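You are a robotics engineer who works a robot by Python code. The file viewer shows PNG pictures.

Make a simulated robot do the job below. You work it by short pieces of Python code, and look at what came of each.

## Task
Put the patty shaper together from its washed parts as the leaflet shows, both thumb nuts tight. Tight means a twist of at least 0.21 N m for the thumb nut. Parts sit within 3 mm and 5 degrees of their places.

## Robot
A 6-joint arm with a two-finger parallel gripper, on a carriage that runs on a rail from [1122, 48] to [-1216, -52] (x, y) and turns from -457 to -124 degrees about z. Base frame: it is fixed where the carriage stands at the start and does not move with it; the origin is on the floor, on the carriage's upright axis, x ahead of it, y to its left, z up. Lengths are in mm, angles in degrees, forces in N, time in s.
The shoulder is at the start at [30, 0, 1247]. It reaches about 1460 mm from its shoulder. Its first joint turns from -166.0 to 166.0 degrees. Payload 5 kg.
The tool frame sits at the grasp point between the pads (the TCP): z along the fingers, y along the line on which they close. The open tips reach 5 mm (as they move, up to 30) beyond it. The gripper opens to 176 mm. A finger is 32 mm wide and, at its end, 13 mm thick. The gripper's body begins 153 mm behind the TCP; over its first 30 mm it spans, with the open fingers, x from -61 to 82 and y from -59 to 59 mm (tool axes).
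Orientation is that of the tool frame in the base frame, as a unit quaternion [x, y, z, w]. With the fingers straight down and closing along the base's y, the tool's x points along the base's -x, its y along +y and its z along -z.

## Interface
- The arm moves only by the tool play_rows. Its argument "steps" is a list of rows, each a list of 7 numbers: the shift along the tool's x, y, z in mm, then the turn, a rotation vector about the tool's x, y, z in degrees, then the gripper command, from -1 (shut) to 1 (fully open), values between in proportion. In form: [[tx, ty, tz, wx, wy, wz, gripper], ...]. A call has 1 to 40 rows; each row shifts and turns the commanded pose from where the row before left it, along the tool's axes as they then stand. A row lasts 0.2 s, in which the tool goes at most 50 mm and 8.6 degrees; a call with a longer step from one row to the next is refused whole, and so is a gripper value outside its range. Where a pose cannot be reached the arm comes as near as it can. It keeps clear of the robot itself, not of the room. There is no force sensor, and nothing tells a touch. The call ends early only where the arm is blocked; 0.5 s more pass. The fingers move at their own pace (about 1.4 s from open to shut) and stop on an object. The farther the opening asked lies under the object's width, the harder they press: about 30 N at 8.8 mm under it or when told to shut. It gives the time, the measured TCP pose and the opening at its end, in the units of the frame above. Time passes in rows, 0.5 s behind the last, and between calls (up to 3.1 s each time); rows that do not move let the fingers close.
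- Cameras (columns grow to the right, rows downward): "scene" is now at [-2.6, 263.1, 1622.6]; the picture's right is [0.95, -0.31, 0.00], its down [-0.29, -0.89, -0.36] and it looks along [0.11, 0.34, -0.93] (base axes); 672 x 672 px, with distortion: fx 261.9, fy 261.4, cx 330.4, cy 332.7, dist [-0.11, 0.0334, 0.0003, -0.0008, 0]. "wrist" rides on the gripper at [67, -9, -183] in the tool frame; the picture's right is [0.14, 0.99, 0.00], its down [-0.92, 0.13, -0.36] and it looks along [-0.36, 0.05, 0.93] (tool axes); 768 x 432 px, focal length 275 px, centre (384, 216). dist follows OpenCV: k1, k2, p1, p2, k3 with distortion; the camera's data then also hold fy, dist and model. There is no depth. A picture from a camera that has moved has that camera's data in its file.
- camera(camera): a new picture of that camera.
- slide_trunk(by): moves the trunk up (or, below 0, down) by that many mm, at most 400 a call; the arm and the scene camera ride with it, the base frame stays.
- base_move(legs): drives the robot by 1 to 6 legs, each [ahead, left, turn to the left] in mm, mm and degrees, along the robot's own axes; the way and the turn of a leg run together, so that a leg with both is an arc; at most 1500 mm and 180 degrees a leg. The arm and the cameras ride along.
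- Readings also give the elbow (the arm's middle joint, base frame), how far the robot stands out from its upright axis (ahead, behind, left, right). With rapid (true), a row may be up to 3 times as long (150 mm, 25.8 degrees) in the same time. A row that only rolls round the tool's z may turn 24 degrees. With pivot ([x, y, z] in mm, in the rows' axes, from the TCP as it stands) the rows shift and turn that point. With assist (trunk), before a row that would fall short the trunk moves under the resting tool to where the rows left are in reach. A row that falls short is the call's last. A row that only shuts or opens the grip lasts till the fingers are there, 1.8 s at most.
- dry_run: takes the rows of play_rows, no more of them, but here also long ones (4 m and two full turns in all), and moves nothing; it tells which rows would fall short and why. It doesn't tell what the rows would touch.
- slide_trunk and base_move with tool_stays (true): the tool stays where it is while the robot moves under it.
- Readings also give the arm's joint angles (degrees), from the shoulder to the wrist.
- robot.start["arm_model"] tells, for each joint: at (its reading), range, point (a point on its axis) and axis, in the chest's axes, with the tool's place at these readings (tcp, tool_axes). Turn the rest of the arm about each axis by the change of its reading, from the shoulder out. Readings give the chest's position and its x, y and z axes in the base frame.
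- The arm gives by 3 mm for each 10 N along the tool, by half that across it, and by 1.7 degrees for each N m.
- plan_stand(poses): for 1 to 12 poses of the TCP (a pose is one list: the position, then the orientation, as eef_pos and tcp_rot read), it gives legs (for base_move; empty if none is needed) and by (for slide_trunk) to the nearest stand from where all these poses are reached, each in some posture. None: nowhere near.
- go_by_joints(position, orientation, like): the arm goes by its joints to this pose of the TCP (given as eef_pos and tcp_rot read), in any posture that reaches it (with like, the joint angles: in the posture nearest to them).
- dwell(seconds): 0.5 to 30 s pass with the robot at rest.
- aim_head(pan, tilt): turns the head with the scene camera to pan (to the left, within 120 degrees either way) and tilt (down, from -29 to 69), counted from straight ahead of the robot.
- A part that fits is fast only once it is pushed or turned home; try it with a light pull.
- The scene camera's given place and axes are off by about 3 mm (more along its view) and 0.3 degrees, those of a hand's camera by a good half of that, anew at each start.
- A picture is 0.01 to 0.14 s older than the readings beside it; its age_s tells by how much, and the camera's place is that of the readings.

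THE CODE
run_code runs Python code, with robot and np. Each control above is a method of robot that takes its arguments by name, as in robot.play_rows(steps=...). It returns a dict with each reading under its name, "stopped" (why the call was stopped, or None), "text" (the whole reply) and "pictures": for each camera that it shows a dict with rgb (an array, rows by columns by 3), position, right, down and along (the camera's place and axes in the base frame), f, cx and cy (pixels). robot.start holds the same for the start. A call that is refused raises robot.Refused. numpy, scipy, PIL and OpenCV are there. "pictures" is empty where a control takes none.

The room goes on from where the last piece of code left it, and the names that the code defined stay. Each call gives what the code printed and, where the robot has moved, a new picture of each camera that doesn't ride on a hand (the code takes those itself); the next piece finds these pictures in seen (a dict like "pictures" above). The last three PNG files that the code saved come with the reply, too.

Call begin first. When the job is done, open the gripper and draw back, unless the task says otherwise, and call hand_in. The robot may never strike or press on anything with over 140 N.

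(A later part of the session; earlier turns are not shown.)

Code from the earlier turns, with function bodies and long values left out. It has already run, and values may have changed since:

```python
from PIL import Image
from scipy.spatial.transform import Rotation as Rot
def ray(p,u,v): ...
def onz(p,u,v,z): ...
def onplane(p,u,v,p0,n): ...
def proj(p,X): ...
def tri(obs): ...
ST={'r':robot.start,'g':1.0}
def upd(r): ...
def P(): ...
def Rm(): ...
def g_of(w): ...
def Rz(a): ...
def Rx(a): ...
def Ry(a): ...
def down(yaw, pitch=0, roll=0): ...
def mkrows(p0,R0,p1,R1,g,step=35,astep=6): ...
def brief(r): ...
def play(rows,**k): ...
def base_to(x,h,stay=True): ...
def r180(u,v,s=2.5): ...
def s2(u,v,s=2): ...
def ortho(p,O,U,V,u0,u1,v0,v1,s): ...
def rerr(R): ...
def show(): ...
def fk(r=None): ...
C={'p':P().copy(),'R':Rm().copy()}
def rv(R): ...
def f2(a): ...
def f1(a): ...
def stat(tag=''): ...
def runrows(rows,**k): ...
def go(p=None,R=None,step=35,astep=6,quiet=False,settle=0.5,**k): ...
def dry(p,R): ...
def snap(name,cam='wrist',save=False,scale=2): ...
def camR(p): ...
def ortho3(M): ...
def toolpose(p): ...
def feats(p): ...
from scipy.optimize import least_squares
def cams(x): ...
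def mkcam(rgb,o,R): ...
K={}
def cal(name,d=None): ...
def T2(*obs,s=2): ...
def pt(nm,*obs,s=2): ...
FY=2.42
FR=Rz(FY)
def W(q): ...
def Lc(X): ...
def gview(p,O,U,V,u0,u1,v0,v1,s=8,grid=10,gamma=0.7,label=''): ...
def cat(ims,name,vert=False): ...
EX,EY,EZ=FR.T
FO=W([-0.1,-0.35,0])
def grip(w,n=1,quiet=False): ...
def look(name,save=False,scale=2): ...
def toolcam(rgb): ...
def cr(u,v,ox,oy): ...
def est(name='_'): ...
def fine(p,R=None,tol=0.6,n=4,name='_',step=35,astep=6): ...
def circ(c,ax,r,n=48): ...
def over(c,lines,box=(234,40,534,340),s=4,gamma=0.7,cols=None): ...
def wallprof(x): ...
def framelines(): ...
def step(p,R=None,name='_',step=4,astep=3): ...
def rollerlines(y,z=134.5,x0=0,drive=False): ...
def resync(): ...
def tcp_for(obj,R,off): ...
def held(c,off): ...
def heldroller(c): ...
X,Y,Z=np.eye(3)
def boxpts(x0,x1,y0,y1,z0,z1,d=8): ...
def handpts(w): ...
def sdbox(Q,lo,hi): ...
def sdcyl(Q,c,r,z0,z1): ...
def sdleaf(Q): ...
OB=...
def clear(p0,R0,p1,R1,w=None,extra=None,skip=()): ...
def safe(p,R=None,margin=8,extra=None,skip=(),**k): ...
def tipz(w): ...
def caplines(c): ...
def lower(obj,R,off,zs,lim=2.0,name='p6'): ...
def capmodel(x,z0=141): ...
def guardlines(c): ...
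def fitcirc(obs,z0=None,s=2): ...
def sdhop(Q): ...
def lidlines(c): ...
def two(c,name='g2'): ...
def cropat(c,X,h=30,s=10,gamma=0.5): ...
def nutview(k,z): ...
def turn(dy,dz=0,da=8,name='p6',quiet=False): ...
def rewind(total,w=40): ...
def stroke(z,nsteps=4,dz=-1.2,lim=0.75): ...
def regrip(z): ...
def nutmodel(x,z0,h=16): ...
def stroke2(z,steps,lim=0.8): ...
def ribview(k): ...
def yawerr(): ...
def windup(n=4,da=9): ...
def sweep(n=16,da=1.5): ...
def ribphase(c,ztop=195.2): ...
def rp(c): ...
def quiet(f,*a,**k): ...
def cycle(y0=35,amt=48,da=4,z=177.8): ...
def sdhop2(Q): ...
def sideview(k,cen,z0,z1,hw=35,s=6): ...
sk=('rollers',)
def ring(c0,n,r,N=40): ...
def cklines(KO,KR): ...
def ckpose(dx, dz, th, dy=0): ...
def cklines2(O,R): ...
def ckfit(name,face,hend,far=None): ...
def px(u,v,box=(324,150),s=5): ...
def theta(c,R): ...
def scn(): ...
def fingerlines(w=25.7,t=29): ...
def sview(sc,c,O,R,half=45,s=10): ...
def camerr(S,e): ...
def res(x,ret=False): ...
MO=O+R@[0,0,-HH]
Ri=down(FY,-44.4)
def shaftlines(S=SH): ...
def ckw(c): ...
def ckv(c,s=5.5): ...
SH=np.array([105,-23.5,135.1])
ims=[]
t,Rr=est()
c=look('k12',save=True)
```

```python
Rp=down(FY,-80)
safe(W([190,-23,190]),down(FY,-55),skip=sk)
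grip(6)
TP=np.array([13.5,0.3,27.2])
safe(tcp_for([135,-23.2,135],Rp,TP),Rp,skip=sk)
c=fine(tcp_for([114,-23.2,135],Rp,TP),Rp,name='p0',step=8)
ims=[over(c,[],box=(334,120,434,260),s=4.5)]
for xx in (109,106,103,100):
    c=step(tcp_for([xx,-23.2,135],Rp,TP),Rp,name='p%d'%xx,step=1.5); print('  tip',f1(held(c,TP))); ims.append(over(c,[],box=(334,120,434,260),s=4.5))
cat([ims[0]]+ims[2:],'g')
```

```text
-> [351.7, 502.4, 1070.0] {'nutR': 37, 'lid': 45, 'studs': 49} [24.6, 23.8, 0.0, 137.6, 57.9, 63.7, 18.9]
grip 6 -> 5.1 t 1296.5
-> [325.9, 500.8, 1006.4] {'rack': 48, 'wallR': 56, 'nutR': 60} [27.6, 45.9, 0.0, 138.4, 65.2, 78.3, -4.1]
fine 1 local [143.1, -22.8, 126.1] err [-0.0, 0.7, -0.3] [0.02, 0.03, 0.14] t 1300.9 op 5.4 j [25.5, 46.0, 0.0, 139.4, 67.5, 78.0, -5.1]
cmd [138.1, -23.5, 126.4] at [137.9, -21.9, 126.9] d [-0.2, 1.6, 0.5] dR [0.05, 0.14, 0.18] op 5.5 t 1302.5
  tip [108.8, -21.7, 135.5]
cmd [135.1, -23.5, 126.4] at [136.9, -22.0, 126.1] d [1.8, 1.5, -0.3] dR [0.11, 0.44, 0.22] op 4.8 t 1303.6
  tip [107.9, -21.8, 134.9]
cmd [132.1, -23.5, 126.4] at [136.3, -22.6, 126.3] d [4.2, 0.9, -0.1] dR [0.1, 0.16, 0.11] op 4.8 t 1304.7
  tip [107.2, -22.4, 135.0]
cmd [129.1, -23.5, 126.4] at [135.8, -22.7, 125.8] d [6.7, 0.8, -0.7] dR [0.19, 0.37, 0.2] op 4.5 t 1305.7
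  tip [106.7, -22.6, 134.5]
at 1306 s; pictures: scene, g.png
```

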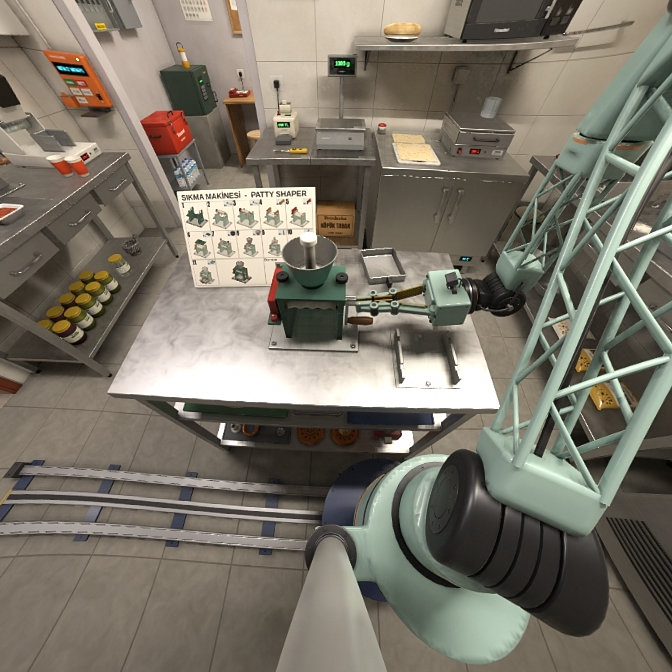

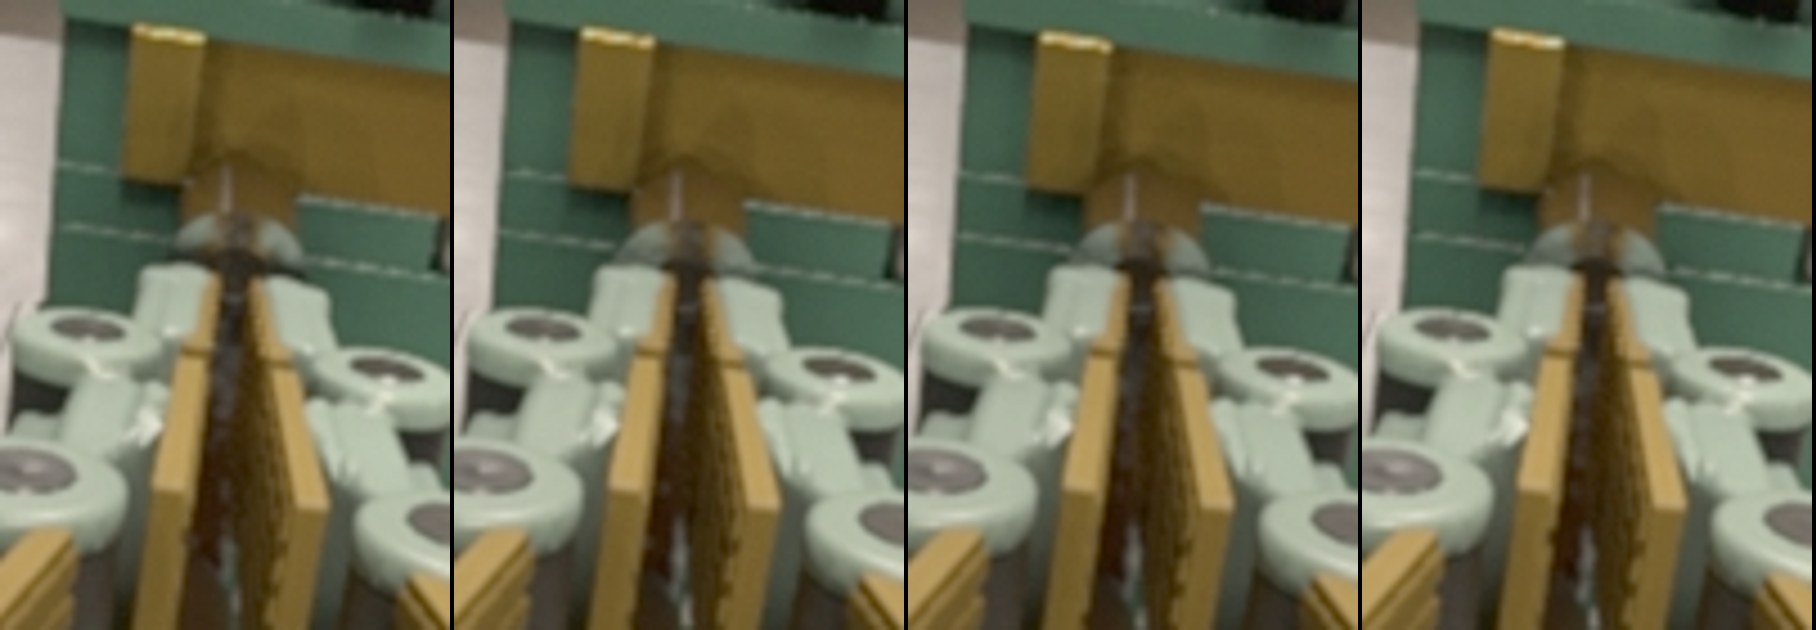

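```python
ims=[]
for xx in (97,94,100,106,114):
    c=step(tcp_for([xx,-23.2,135],Rp,TP),Rp,name='q%d'%xx,step=2); print('  tip',f1(held(c,TP)))
grip(50)
safe(W([150,-23,140]),Rp,skip=sk)
c=look('q1')
cat([gview(K[k],W([108,0,0]),EY,EZ,-50,5,100,175,s=8,grid=5,label=k+' x=108') for k in ('p0','q114','q1')],'g')
```

```text
cmd [126.1, -23.5, 126.4] at [135.8, -23.7, 127.7] d [9.7, -0.2, 1.3] dR [0.11, 0.28, 0.06] op 3.9 t 1307.0
  tip [106.7, -23.4, 136.4]
cmd [123.1, -23.5, 126.4] at [136.1, -22.8, 126.9] d [13.0, 0.7, 0.4] dR [0.27, 0.52, 0.13] op 3.9 t 1308.1
  tip [107.1, -22.6, 135.7]
cmd [129.1, -23.5, 126.4] at [136.2, -23.2, 126.6] d [7.0, 0.3, 0.2] dR [0.15, 0.19, 0.18] op 3.9 t 1309.7
  tip [107.1, -23.1, 135.3]
cmd [135.1, -23.5, 126.4] at [137.0, -23.4, 126.5] d [1.8, 0.1, 0.1] dR [0.07, 0.18, 0.17] op 3.9 t 1311.2
  tip [107.8, -23.2, 135.2]
cmd [143.1, -23.5, 126.4] at [142.5, -23.2, 127.8] d [-0.6, 0.3, 1.3] dR [0.11, 0.05, 0.15] op 5.5 t 1313.0
  tip [113.4, -23.0, 136.4]
grip 50 -> 49.9 t 1313.7
-> [311.8, 500.7, 1020.0] {'wallR': 32, 'studs': 36, 'lid': 40} [26.4, 44.4, 0.0, 139.3, 66.3, 78.6, -3.5]
at 1315 s; pictures: scene, g.png
```

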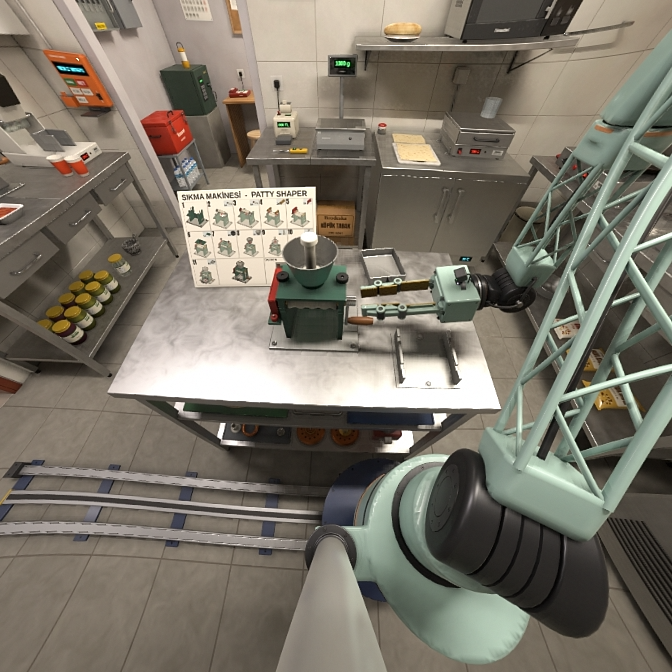

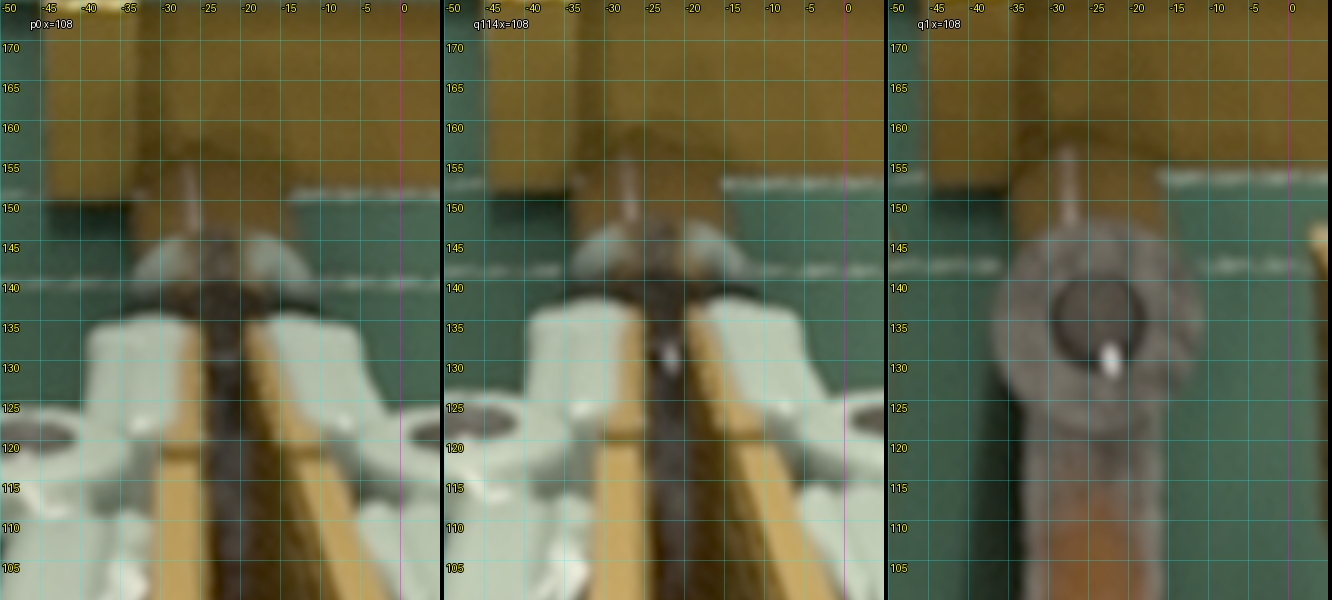

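```python
def boxd(lo,hi,local=True):
    lo=np.array(lo,float);hi=np.array(hi,float)
    def f(Q):
        q=(Q-FO)@FR if local else Q
        return np.linalg.norm(np.maximum(0,np.maximum(lo-q,q-hi)),axis=1)
    return f
print(f1(Lc(W([1,2,3]))), f1((W([1,2,3])-FO)@FR))
safe(W([200,-23,190]),down(FY,-50),skip=sk)
OB['crank']=boxd([84,-37,43],[109,-10,149]); OB['handle']=boxd([84,-37,42],[162,-10,68])
grip(150)
safe([400,640,1100],down(FY,-10))
for p,Rr in [([390,760,1010],down(-10,0)),([390,740,1010],down(80,0)),([390,740,1010],down(-100,0))]:
    dry(p,Rr)
safe([400,770,1010],down(-10,5))
c=look('t1',save=True); print(f1(c['position']))
```

```text
[1.0, 2.0, 3.0] [1.0, 2.0, 3.0]
-> [361.7, 502.8, 1070.0] {'wallR': 39, 'lid': 40, 'nutR': 41} [23.8, 21.4, 0.0, 137.4, 55.1, 60.3, 22.6]
grip 150 -> 149.3 t 1317.9
-> [400.0, 640.0, 1100.0] {'rollers': 82, 'crank': 98, 'lid': 98} [4.9, 16.4, 0.0, 118.4, 14.0, 46.5, 77.5]
every row is in reach
every row is in reach
would fall short: row 11, 12, 13 (row 11: joint 6 at its end (1 is at the shoulder); short by 5.0 mm and 4.0 degrees; another posture of the arm reaches the last pose; with assist the robot looks for a place from which the rows are in reach)
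-> [400.0, 770.0, 1010.0] {'tray': 83, 'table': 115, 'rollers': 121} [-1.8, 31.2, 0.0, 105.3, -6.7, 45.2, 111.0]
[317.8, 777.2, 1183.5]
at 1322 s; pictures: scene, t1.png
```

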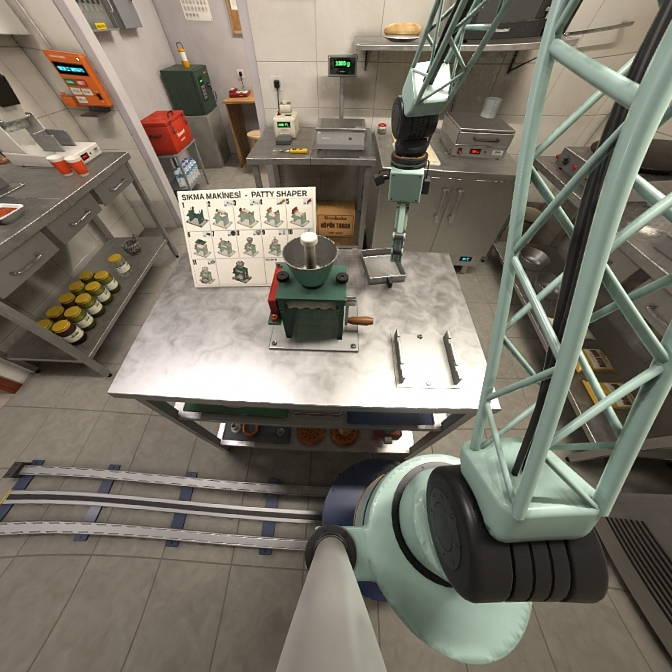

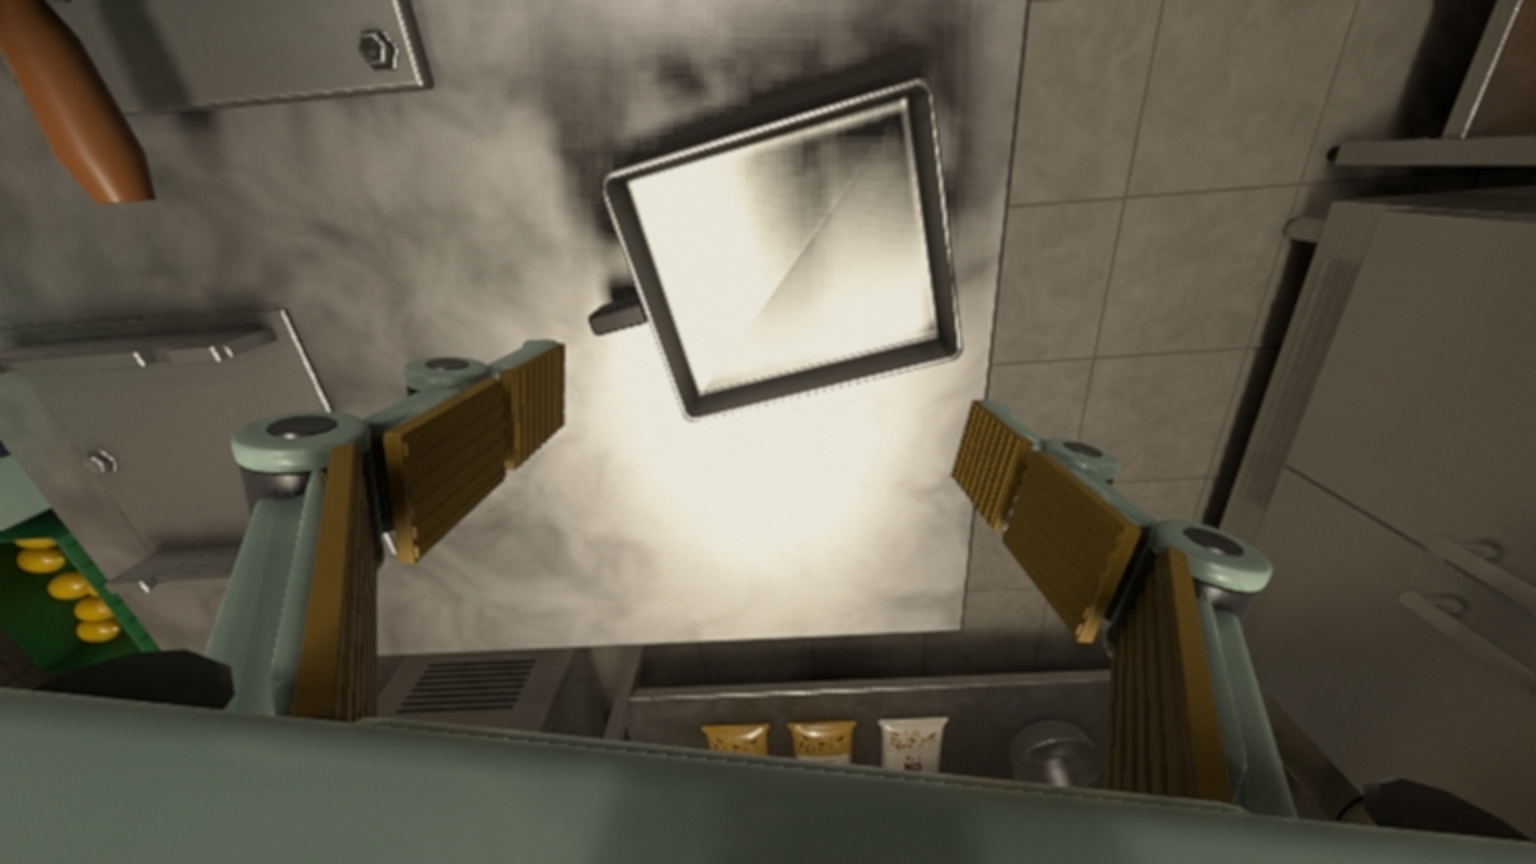

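```python
safe([385,740,1010],down(100,20))
c=look('t2',save=True); print(f1(c['position']))
cat([gview(K[k],np.array([0,0,911.]),X,Y,280,480,650,880,s=4,grid=10,label=k+' z=911') for k in ('t1','t2')],'g')
```

```text
-> [385.0, 740.0, 1010.0] {'tray': 75, 'lid': 100, 'wallR': 104} [-0.2, 22.8, 0.0, 125.4, 8.2, 11.9, -12.7]
[416.0, 617.3, 1158.8]
at 1327 s; pictures: scene, t2.png, g.png
```

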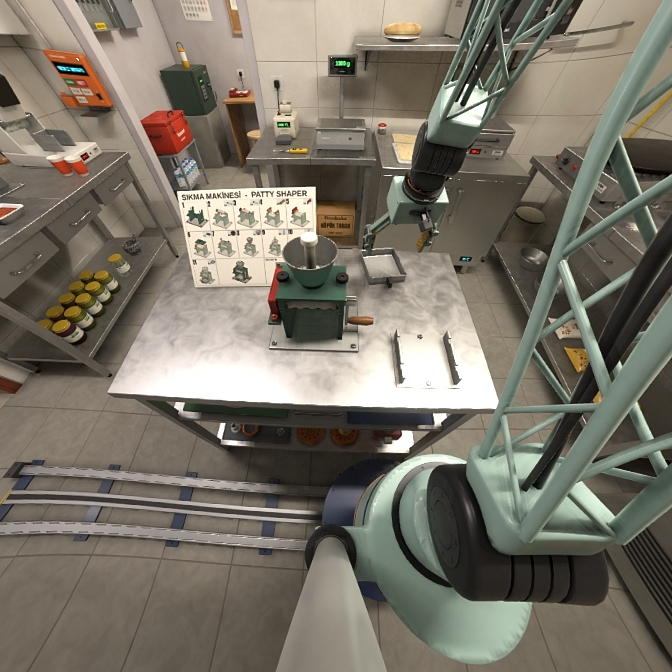

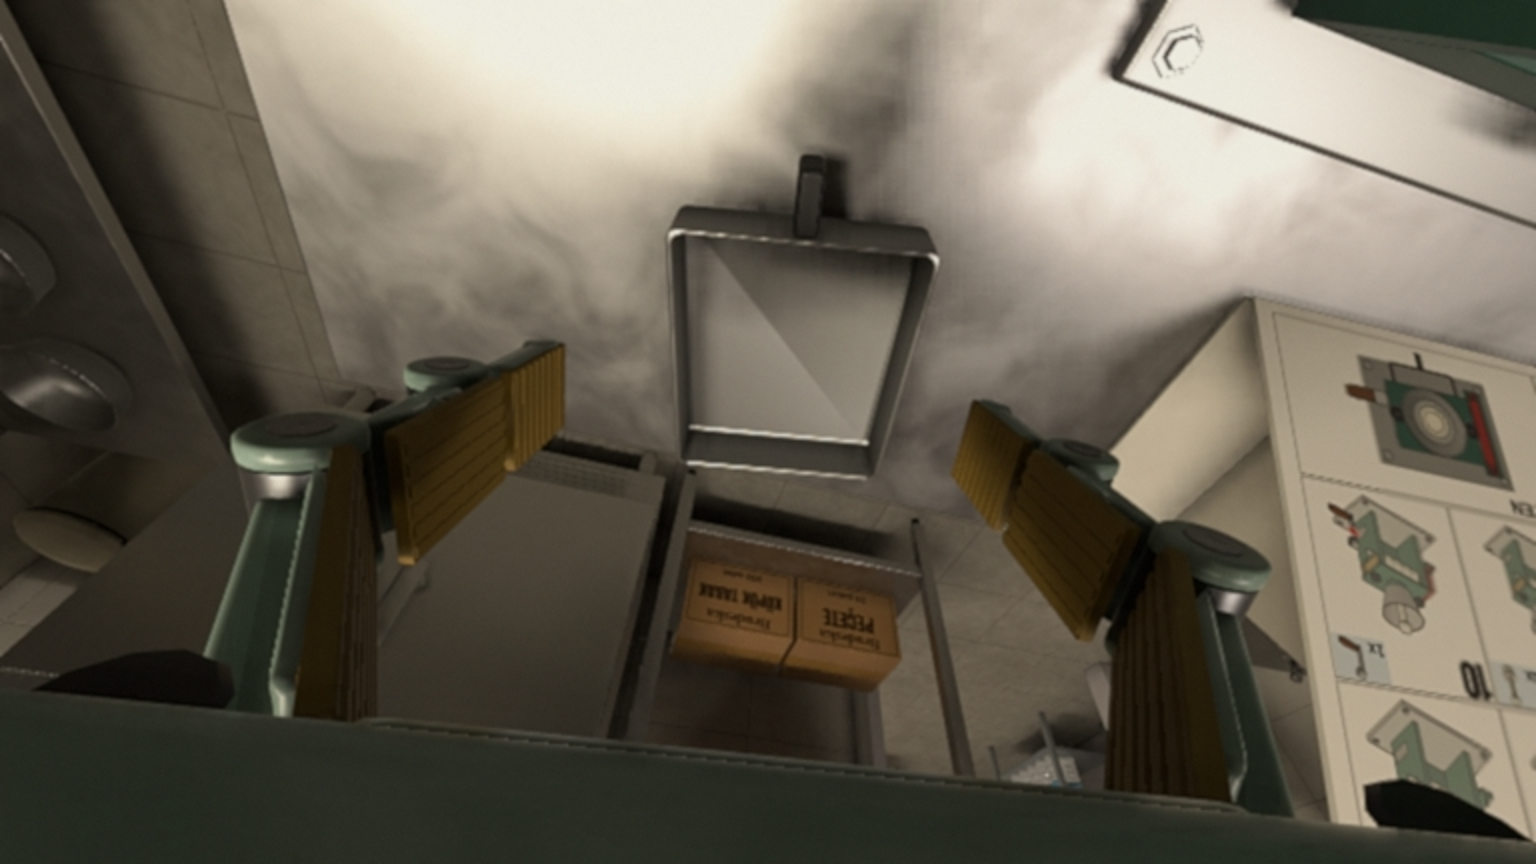

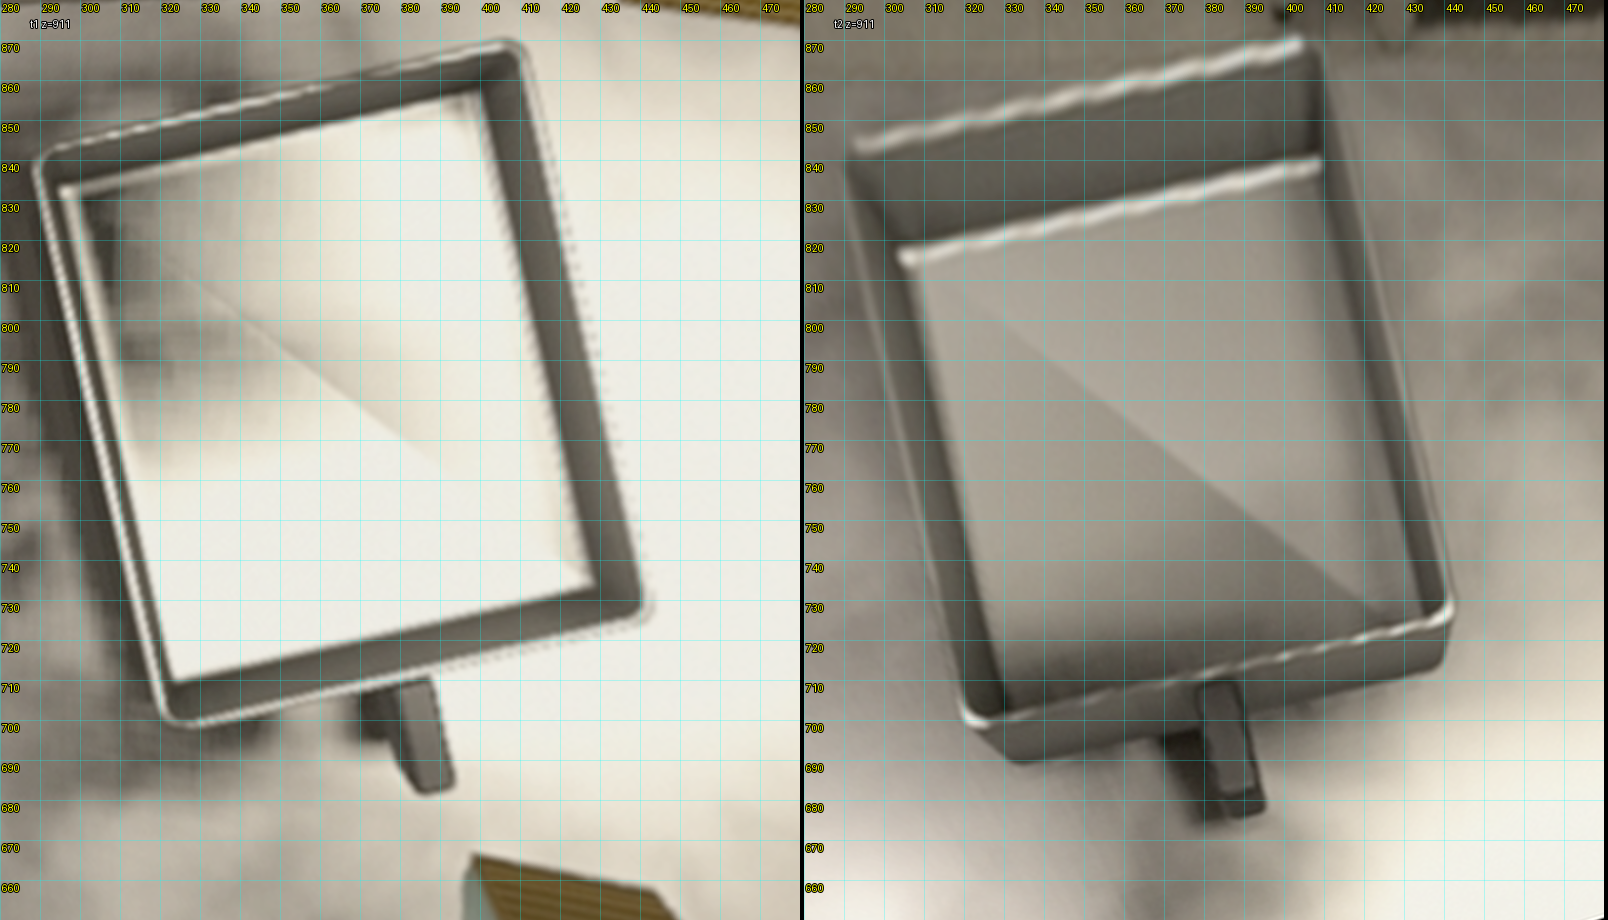

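```python
TY=13.0; TCn=np.array([365.3,784.0,911.]); U_=Rz(TY)[:,0]; V_=Rz(TY)[:,1]
cat([gview(K[k],TCn,U_,V_,-75,75,-110,85,s=5,grid=10,label=k+' z=911') for k in ('t1','t2')],'g')
im=Image.fromarray(K['t2']['rgb']).crop((640,160,768,330)).rotate(180).resize((128*6,170*6),Image.BICUBIC); im.save('l.png')
print([k for k in K.keys()][:200])
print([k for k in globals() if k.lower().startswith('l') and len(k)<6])
```

```text
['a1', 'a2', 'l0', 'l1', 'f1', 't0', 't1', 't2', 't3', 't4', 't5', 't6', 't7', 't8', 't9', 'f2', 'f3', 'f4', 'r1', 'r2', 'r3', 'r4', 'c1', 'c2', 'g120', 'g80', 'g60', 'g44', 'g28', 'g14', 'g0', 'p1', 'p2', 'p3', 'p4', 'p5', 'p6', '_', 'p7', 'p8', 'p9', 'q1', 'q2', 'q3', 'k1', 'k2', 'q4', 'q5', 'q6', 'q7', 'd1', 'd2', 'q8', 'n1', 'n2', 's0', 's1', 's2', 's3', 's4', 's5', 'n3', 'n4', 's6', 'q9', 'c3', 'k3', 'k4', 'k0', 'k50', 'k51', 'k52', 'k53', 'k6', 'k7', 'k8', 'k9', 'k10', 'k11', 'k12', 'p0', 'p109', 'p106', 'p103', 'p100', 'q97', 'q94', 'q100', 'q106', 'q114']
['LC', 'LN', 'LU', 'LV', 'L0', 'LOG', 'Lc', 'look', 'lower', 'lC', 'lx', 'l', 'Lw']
at 1327 s; pictures: g.png, l.png
```

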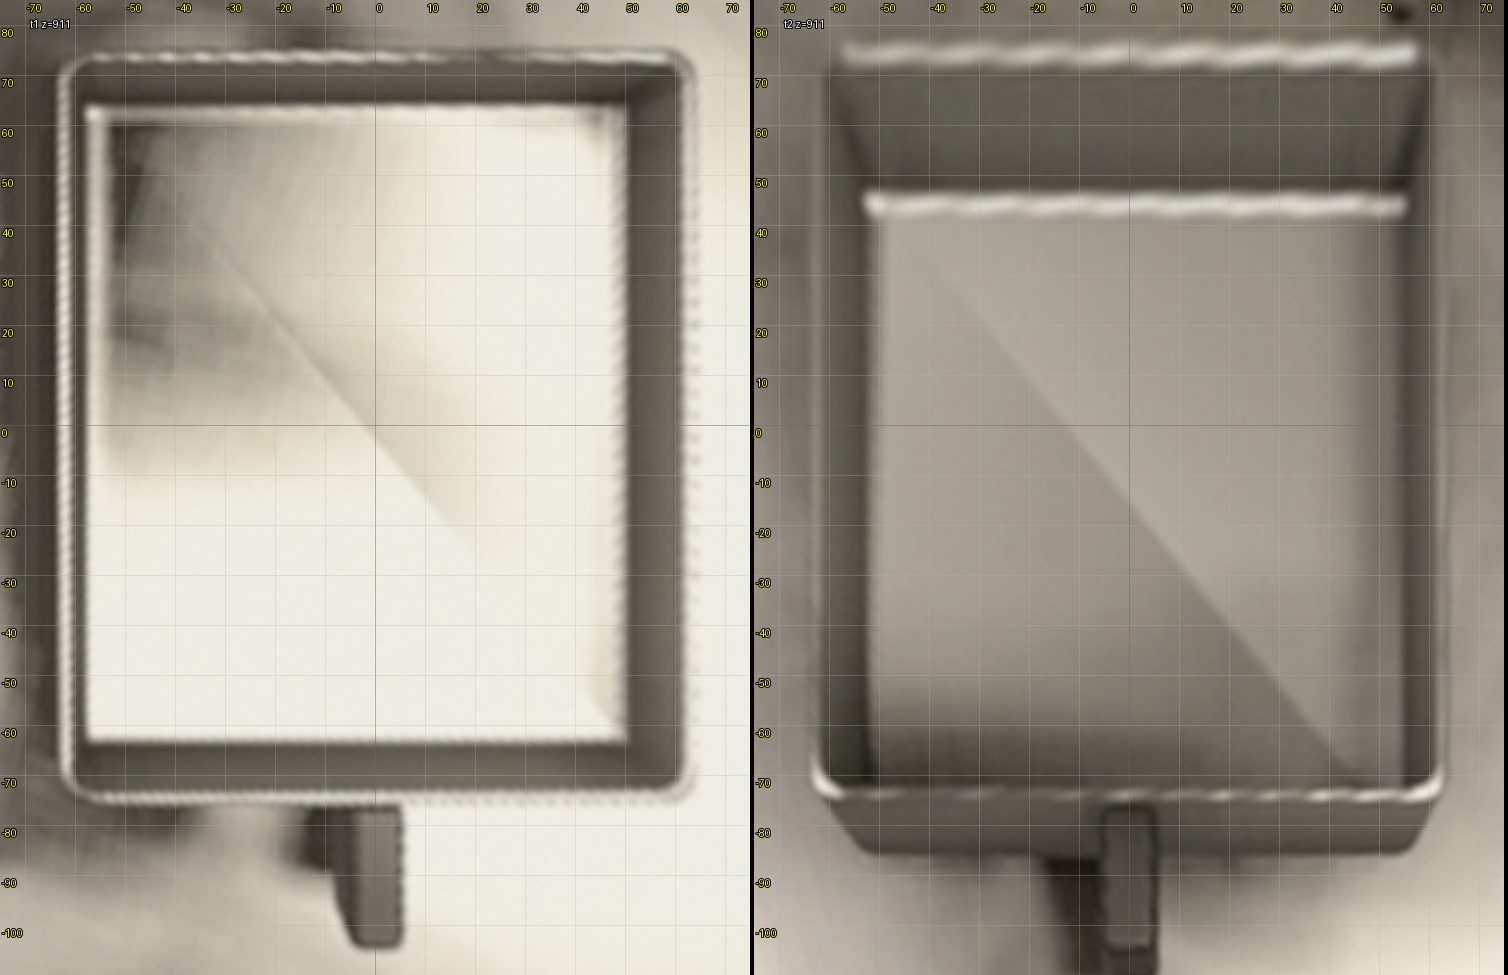

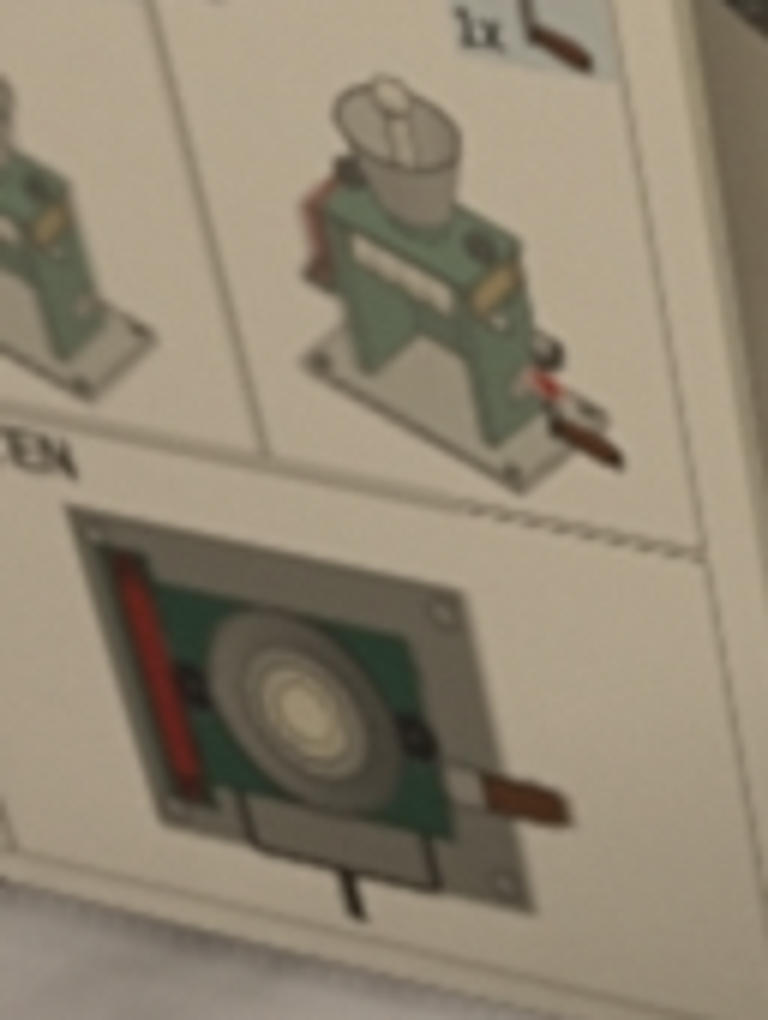

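```python
def ik(p,Rt,bx,h,q0,cz=1117.3):
    by=-2+(bx+47)*100/2338
    def f(v):
        q=[v[0],v[1],0,*v[2:]]
        pp,RR=fk({'joint angles':q,'chest axes':Rz(h).T,'chest position':[bx,by,cz]})
        return np.r_[pp-p,rv(RR@Rt.T)*5]
    s=least_squares(f,q0); return s.x,np.abs(s.fun).max()
def pathq(way,bx,h,cz=1117.3,n=4):
    q=np.array([h-95.,23,125,8,12,-12]); out=[]
    for (pa,Ra),(pb,Rb) in zip(way[:-1],way[1:]):
        for a in np.linspace(0,1,n+1)[(1 if out else 0):]:
            q,e=ik(np.array(pa)*(1-a)+np.array(pb)*a,Ra@Rot.from_rotvec(Rot.from_matrix(Ra.T@Rb).as_rotvec()*a).as_matrix(),bx,h,q,cz); out.append(q.copy())
    return np.array(out)
for pit in (12,18):
  for bx,h in [(560,140),(650,140),(750,140)]:
    Rt=down(TY+90,pit); Rf=down(FY+90,pit)
    way=[([370,764,909],Rt),([390,740,1100],Rt),([400,420,1100],Rf),(W([0,-180,120]),Rf),(W([0,-180,40]),Rf),(W([0,-85,37]),Rf)]
    Q=pathq(way,bx,h); print(pit,bx,h,'min',f1(Q.min(0)),'max',f1(Q.max(0)))
```

```text
12 560 140 min [-8.4, -3.1, 112.5, -66.2, 10.8, -1.5] max [38.2, 34.6, 146.1, 0.4, 35.3, 121.2]
12 650 140 min [-14.1, 0.4, 109.9, -43.2, 15.5, 8.2] max [30.5, 35.8, 141.2, -2.3, 36.5, 103.3]
12 750 140 min [-18.7, 5.5, 105.3, -30.6, 21.9, 17.7] max [22.6, 37.8, 134.9, -4.7, 38.9, 94.6]
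18 560 140 min [-12.3, -5.0, 117.1, -93.5, 7.0, -2.0] max [38.3, 33.6, 149.4, 0.9, 26.6, 152.2]
18 650 140 min [-17.6, -1.0, 114.6, -67.3, 9.3, 10.5] max [30.1, 34.7, 144.4, -4.5, 27.8, 130.3]
18 750 140 min [-21.7, 4.4, 110.0, -48.6, 13.3, 22.3] max [21.9, 36.7, 137.9, -9.1, 30.5, 114.6]
at 1327 s; pictures: none, as the robot has not moved
```

```python
Rt=down(TY+90,15); Rf=down(FY+90,15)
safe([380,745,1040],down(TY+90,10))
base_to(459.8,150); base_to(720,150); resync()
upd(robot.aim_head(pan=-20,tilt=45))
print(ST['r']['joint angles'],f1(C['p']))
```

```text
-> [380.0, 745.0, 1040.0] {'tray': 79, 'lid': 100, 'wallR': 104} [-0.9, 23.5, 0.0, 115.6, 2.5, 31.0, -9.4]
t 1336.3 p [398.5, 746.7, 1042.5] q [0.772, -0.629, -0.07, -0.056] open 149.5 j [56.5, 24.2, 0.0, 114.1, 3.6, 31.6, -12.7] 
[452.4, 19.6, 148.2]
t 1343.7 p [398.5, 746.3, 1042.5] q [0.772, -0.629, -0.069, -0.056] open 149.5 j [35.3, 27.8, 0.0, 107.2, -3.8, 35.1, 15.9] 
[730.8, 26.8, 150.1]
[35.3, 27.8, 0.0, 107.2, -3.8, 35.1, 16.0] [398.4, 746.0, 1042.9]
at 1345 s; pictures: scene
```

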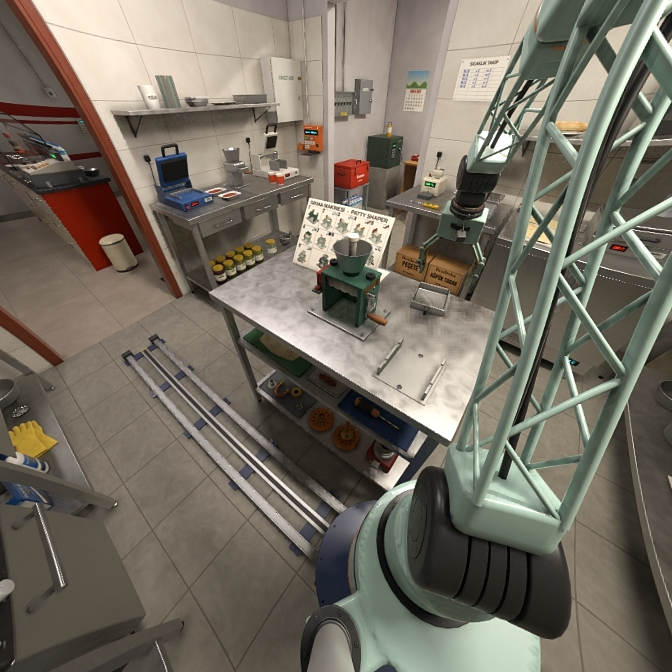

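```python
safe([400,700,1100],Rt)
safe([400,420,1100],Rf)
safe(W([85,-135,150]),down(FY+90,25))
c=look('u0',save=True); print(f1(Lc(c['position'])))
safe(W([0,-170,110]),Rf)
safe(W([0,-110,50]),Rf)
c=look('u1',save=True); print(f1(Lc(c['position'])))
gview(K['u0'],W([0,-23,0]),EX,EZ,60,175,35,160,s=8,grid=10,label='y=-23').save('g.png')
```

```text
-> [400.0, 700.0, 1100.0] {'lid': 112, 'tray': 114, 'wallR': 117} [33.3, 20.1, 0.0, 113.3, -6.7, 32.1, 19.0]
-> [400.0, 420.0, 1100.0] {'nutR': 63, 'rollers': 64, 'hopper': 66} [13.6, 4.1, 0.0, 137.4, -21.1, 29.3, 61.3]
-> [251.5, 386.1, 1030.0] {'lid': 40, 'wallR': 42, 'rollers': 60} [-6.2, 16.7, 0.0, 135.3, -55.9, 27.4, 114.3]
[92.4, -274.2, 287.7]
-> [168.1, 347.5, 990.0] {'lid': 60, 'ledge': 69, 'rollers': 70} [-8.1, 23.6, 0.0, 126.6, -31.4, 27.0, 93.5]
-> [165.6, 407.4, 930.0] {'guard': 30, 'plate': 30, 'ledge': 30} [-3.0, 29.9, 0.0, 125.0, -37.4, 21.8, 95.2]
[8.7, -223.1, 208.4]
at 1355 s; pictures: scene, u0.png, u1.png, g.png
```

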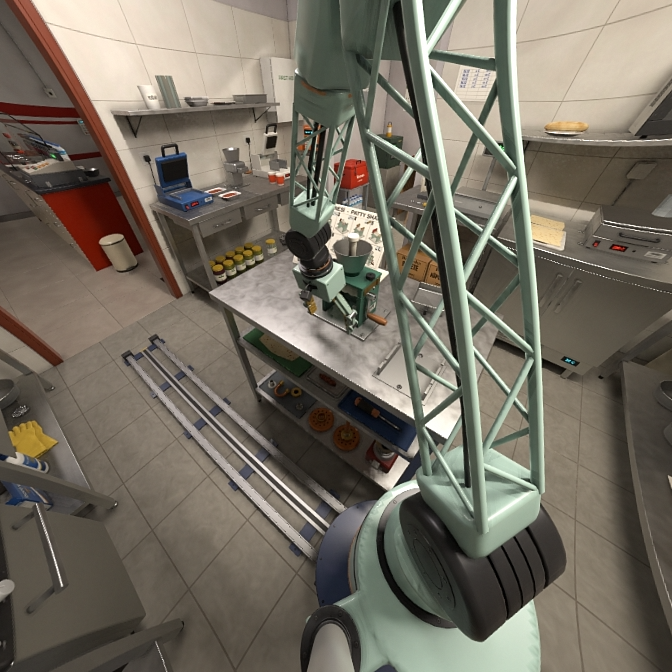

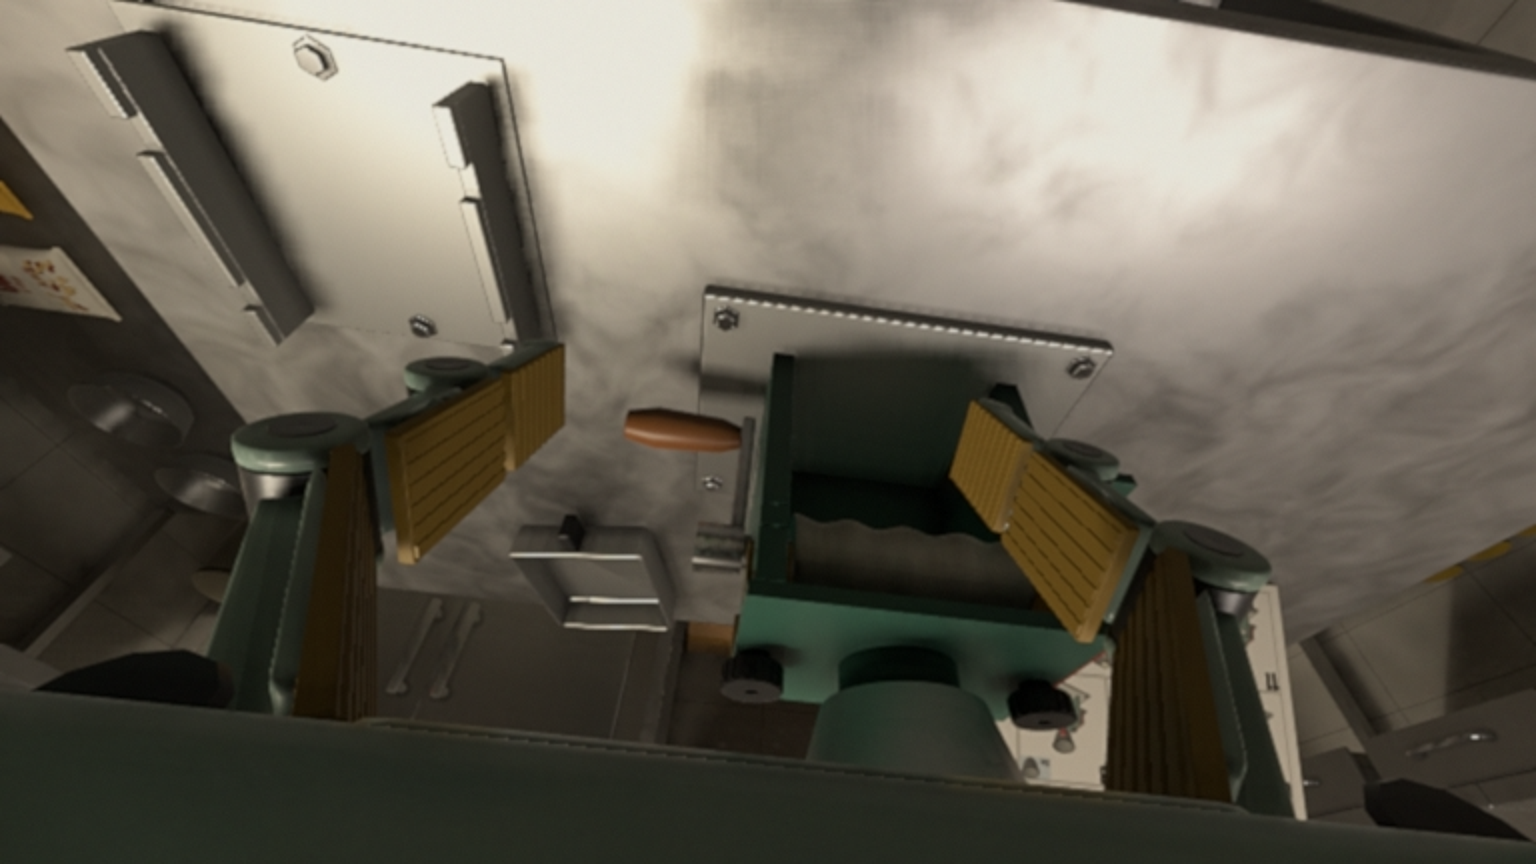

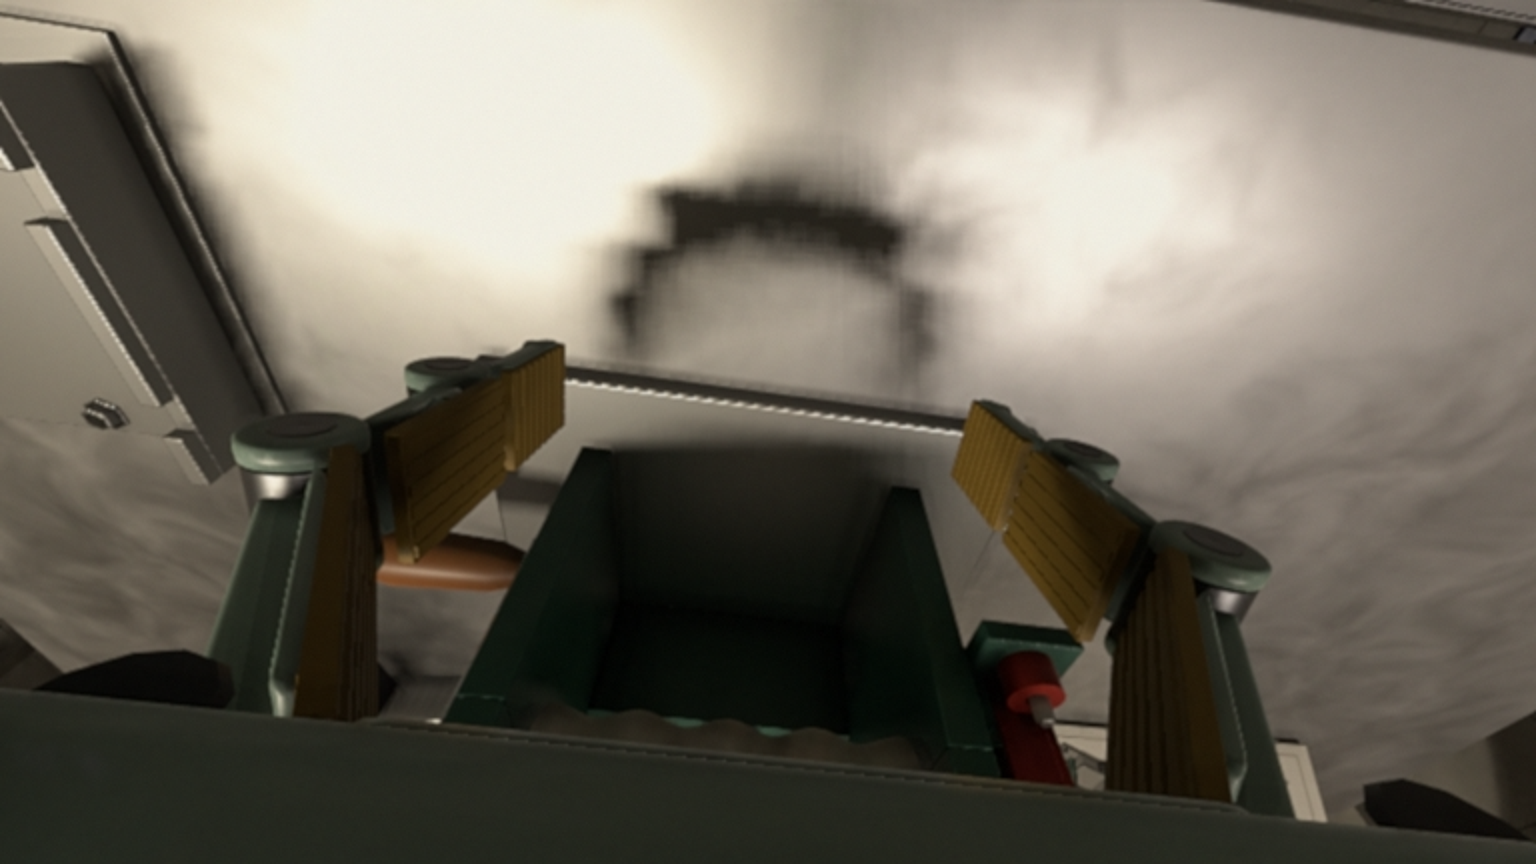

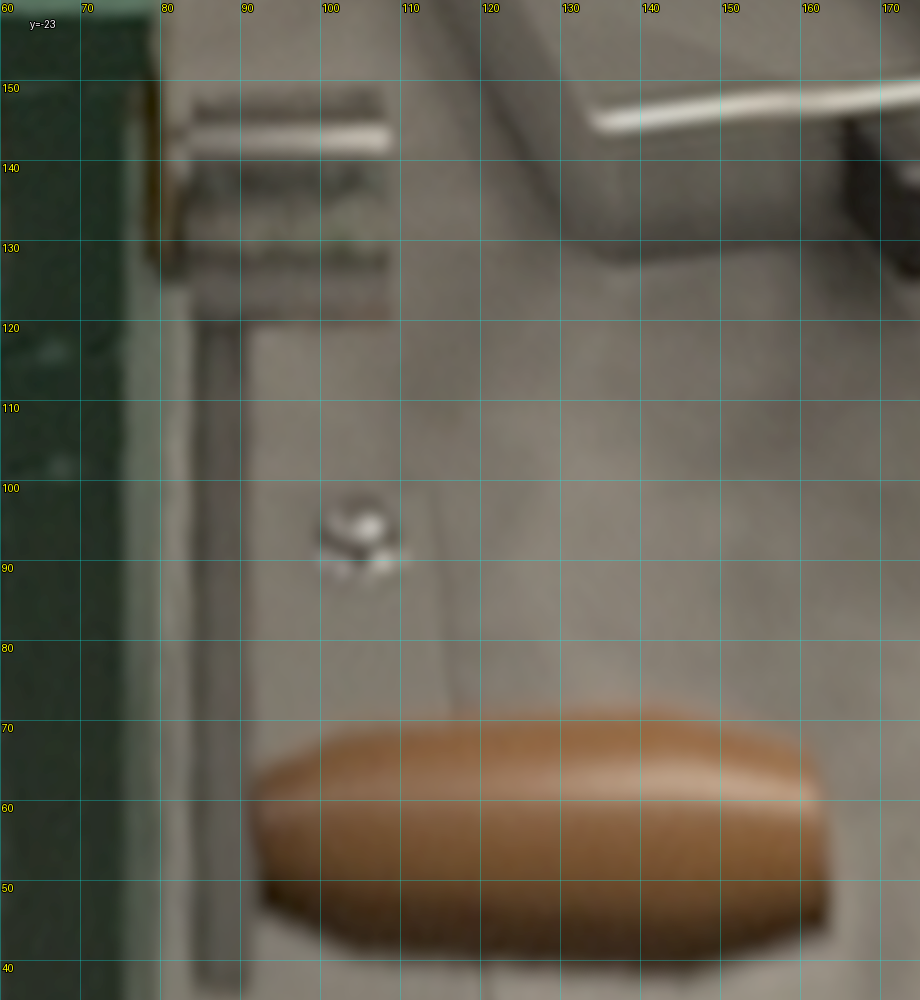

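```python
a=gview(K['u1'],W([0,0,7.6]),EX,EY,-95,95,-110,75,s=5.5,grid=10,gamma=0.45,label='z=7.6')
b=gview(K['u1'],W([0,-59.7,0]),EX,EZ,-95,95,0,60,s=5.5,grid=10,gamma=0.45,label='y=-59.7')
cat([a,b],'g',True)
c=K['u1']
for nm,uv in dict(RO=(585,448),RI=(611,450),LI=(891,486),LO=(918,489)).items(): print(nm,f1(Lc(onz(c,*s2(*uv),887.6))))
```

```text
RO [79.7, -53.8, 7.6]
RI [67.5, -54.6, 7.6]
LI [-66.6, -54.3, 7.6]
LO [-79.8, -54.6, 7.6]
at 1355 s; pictures: g.png
```

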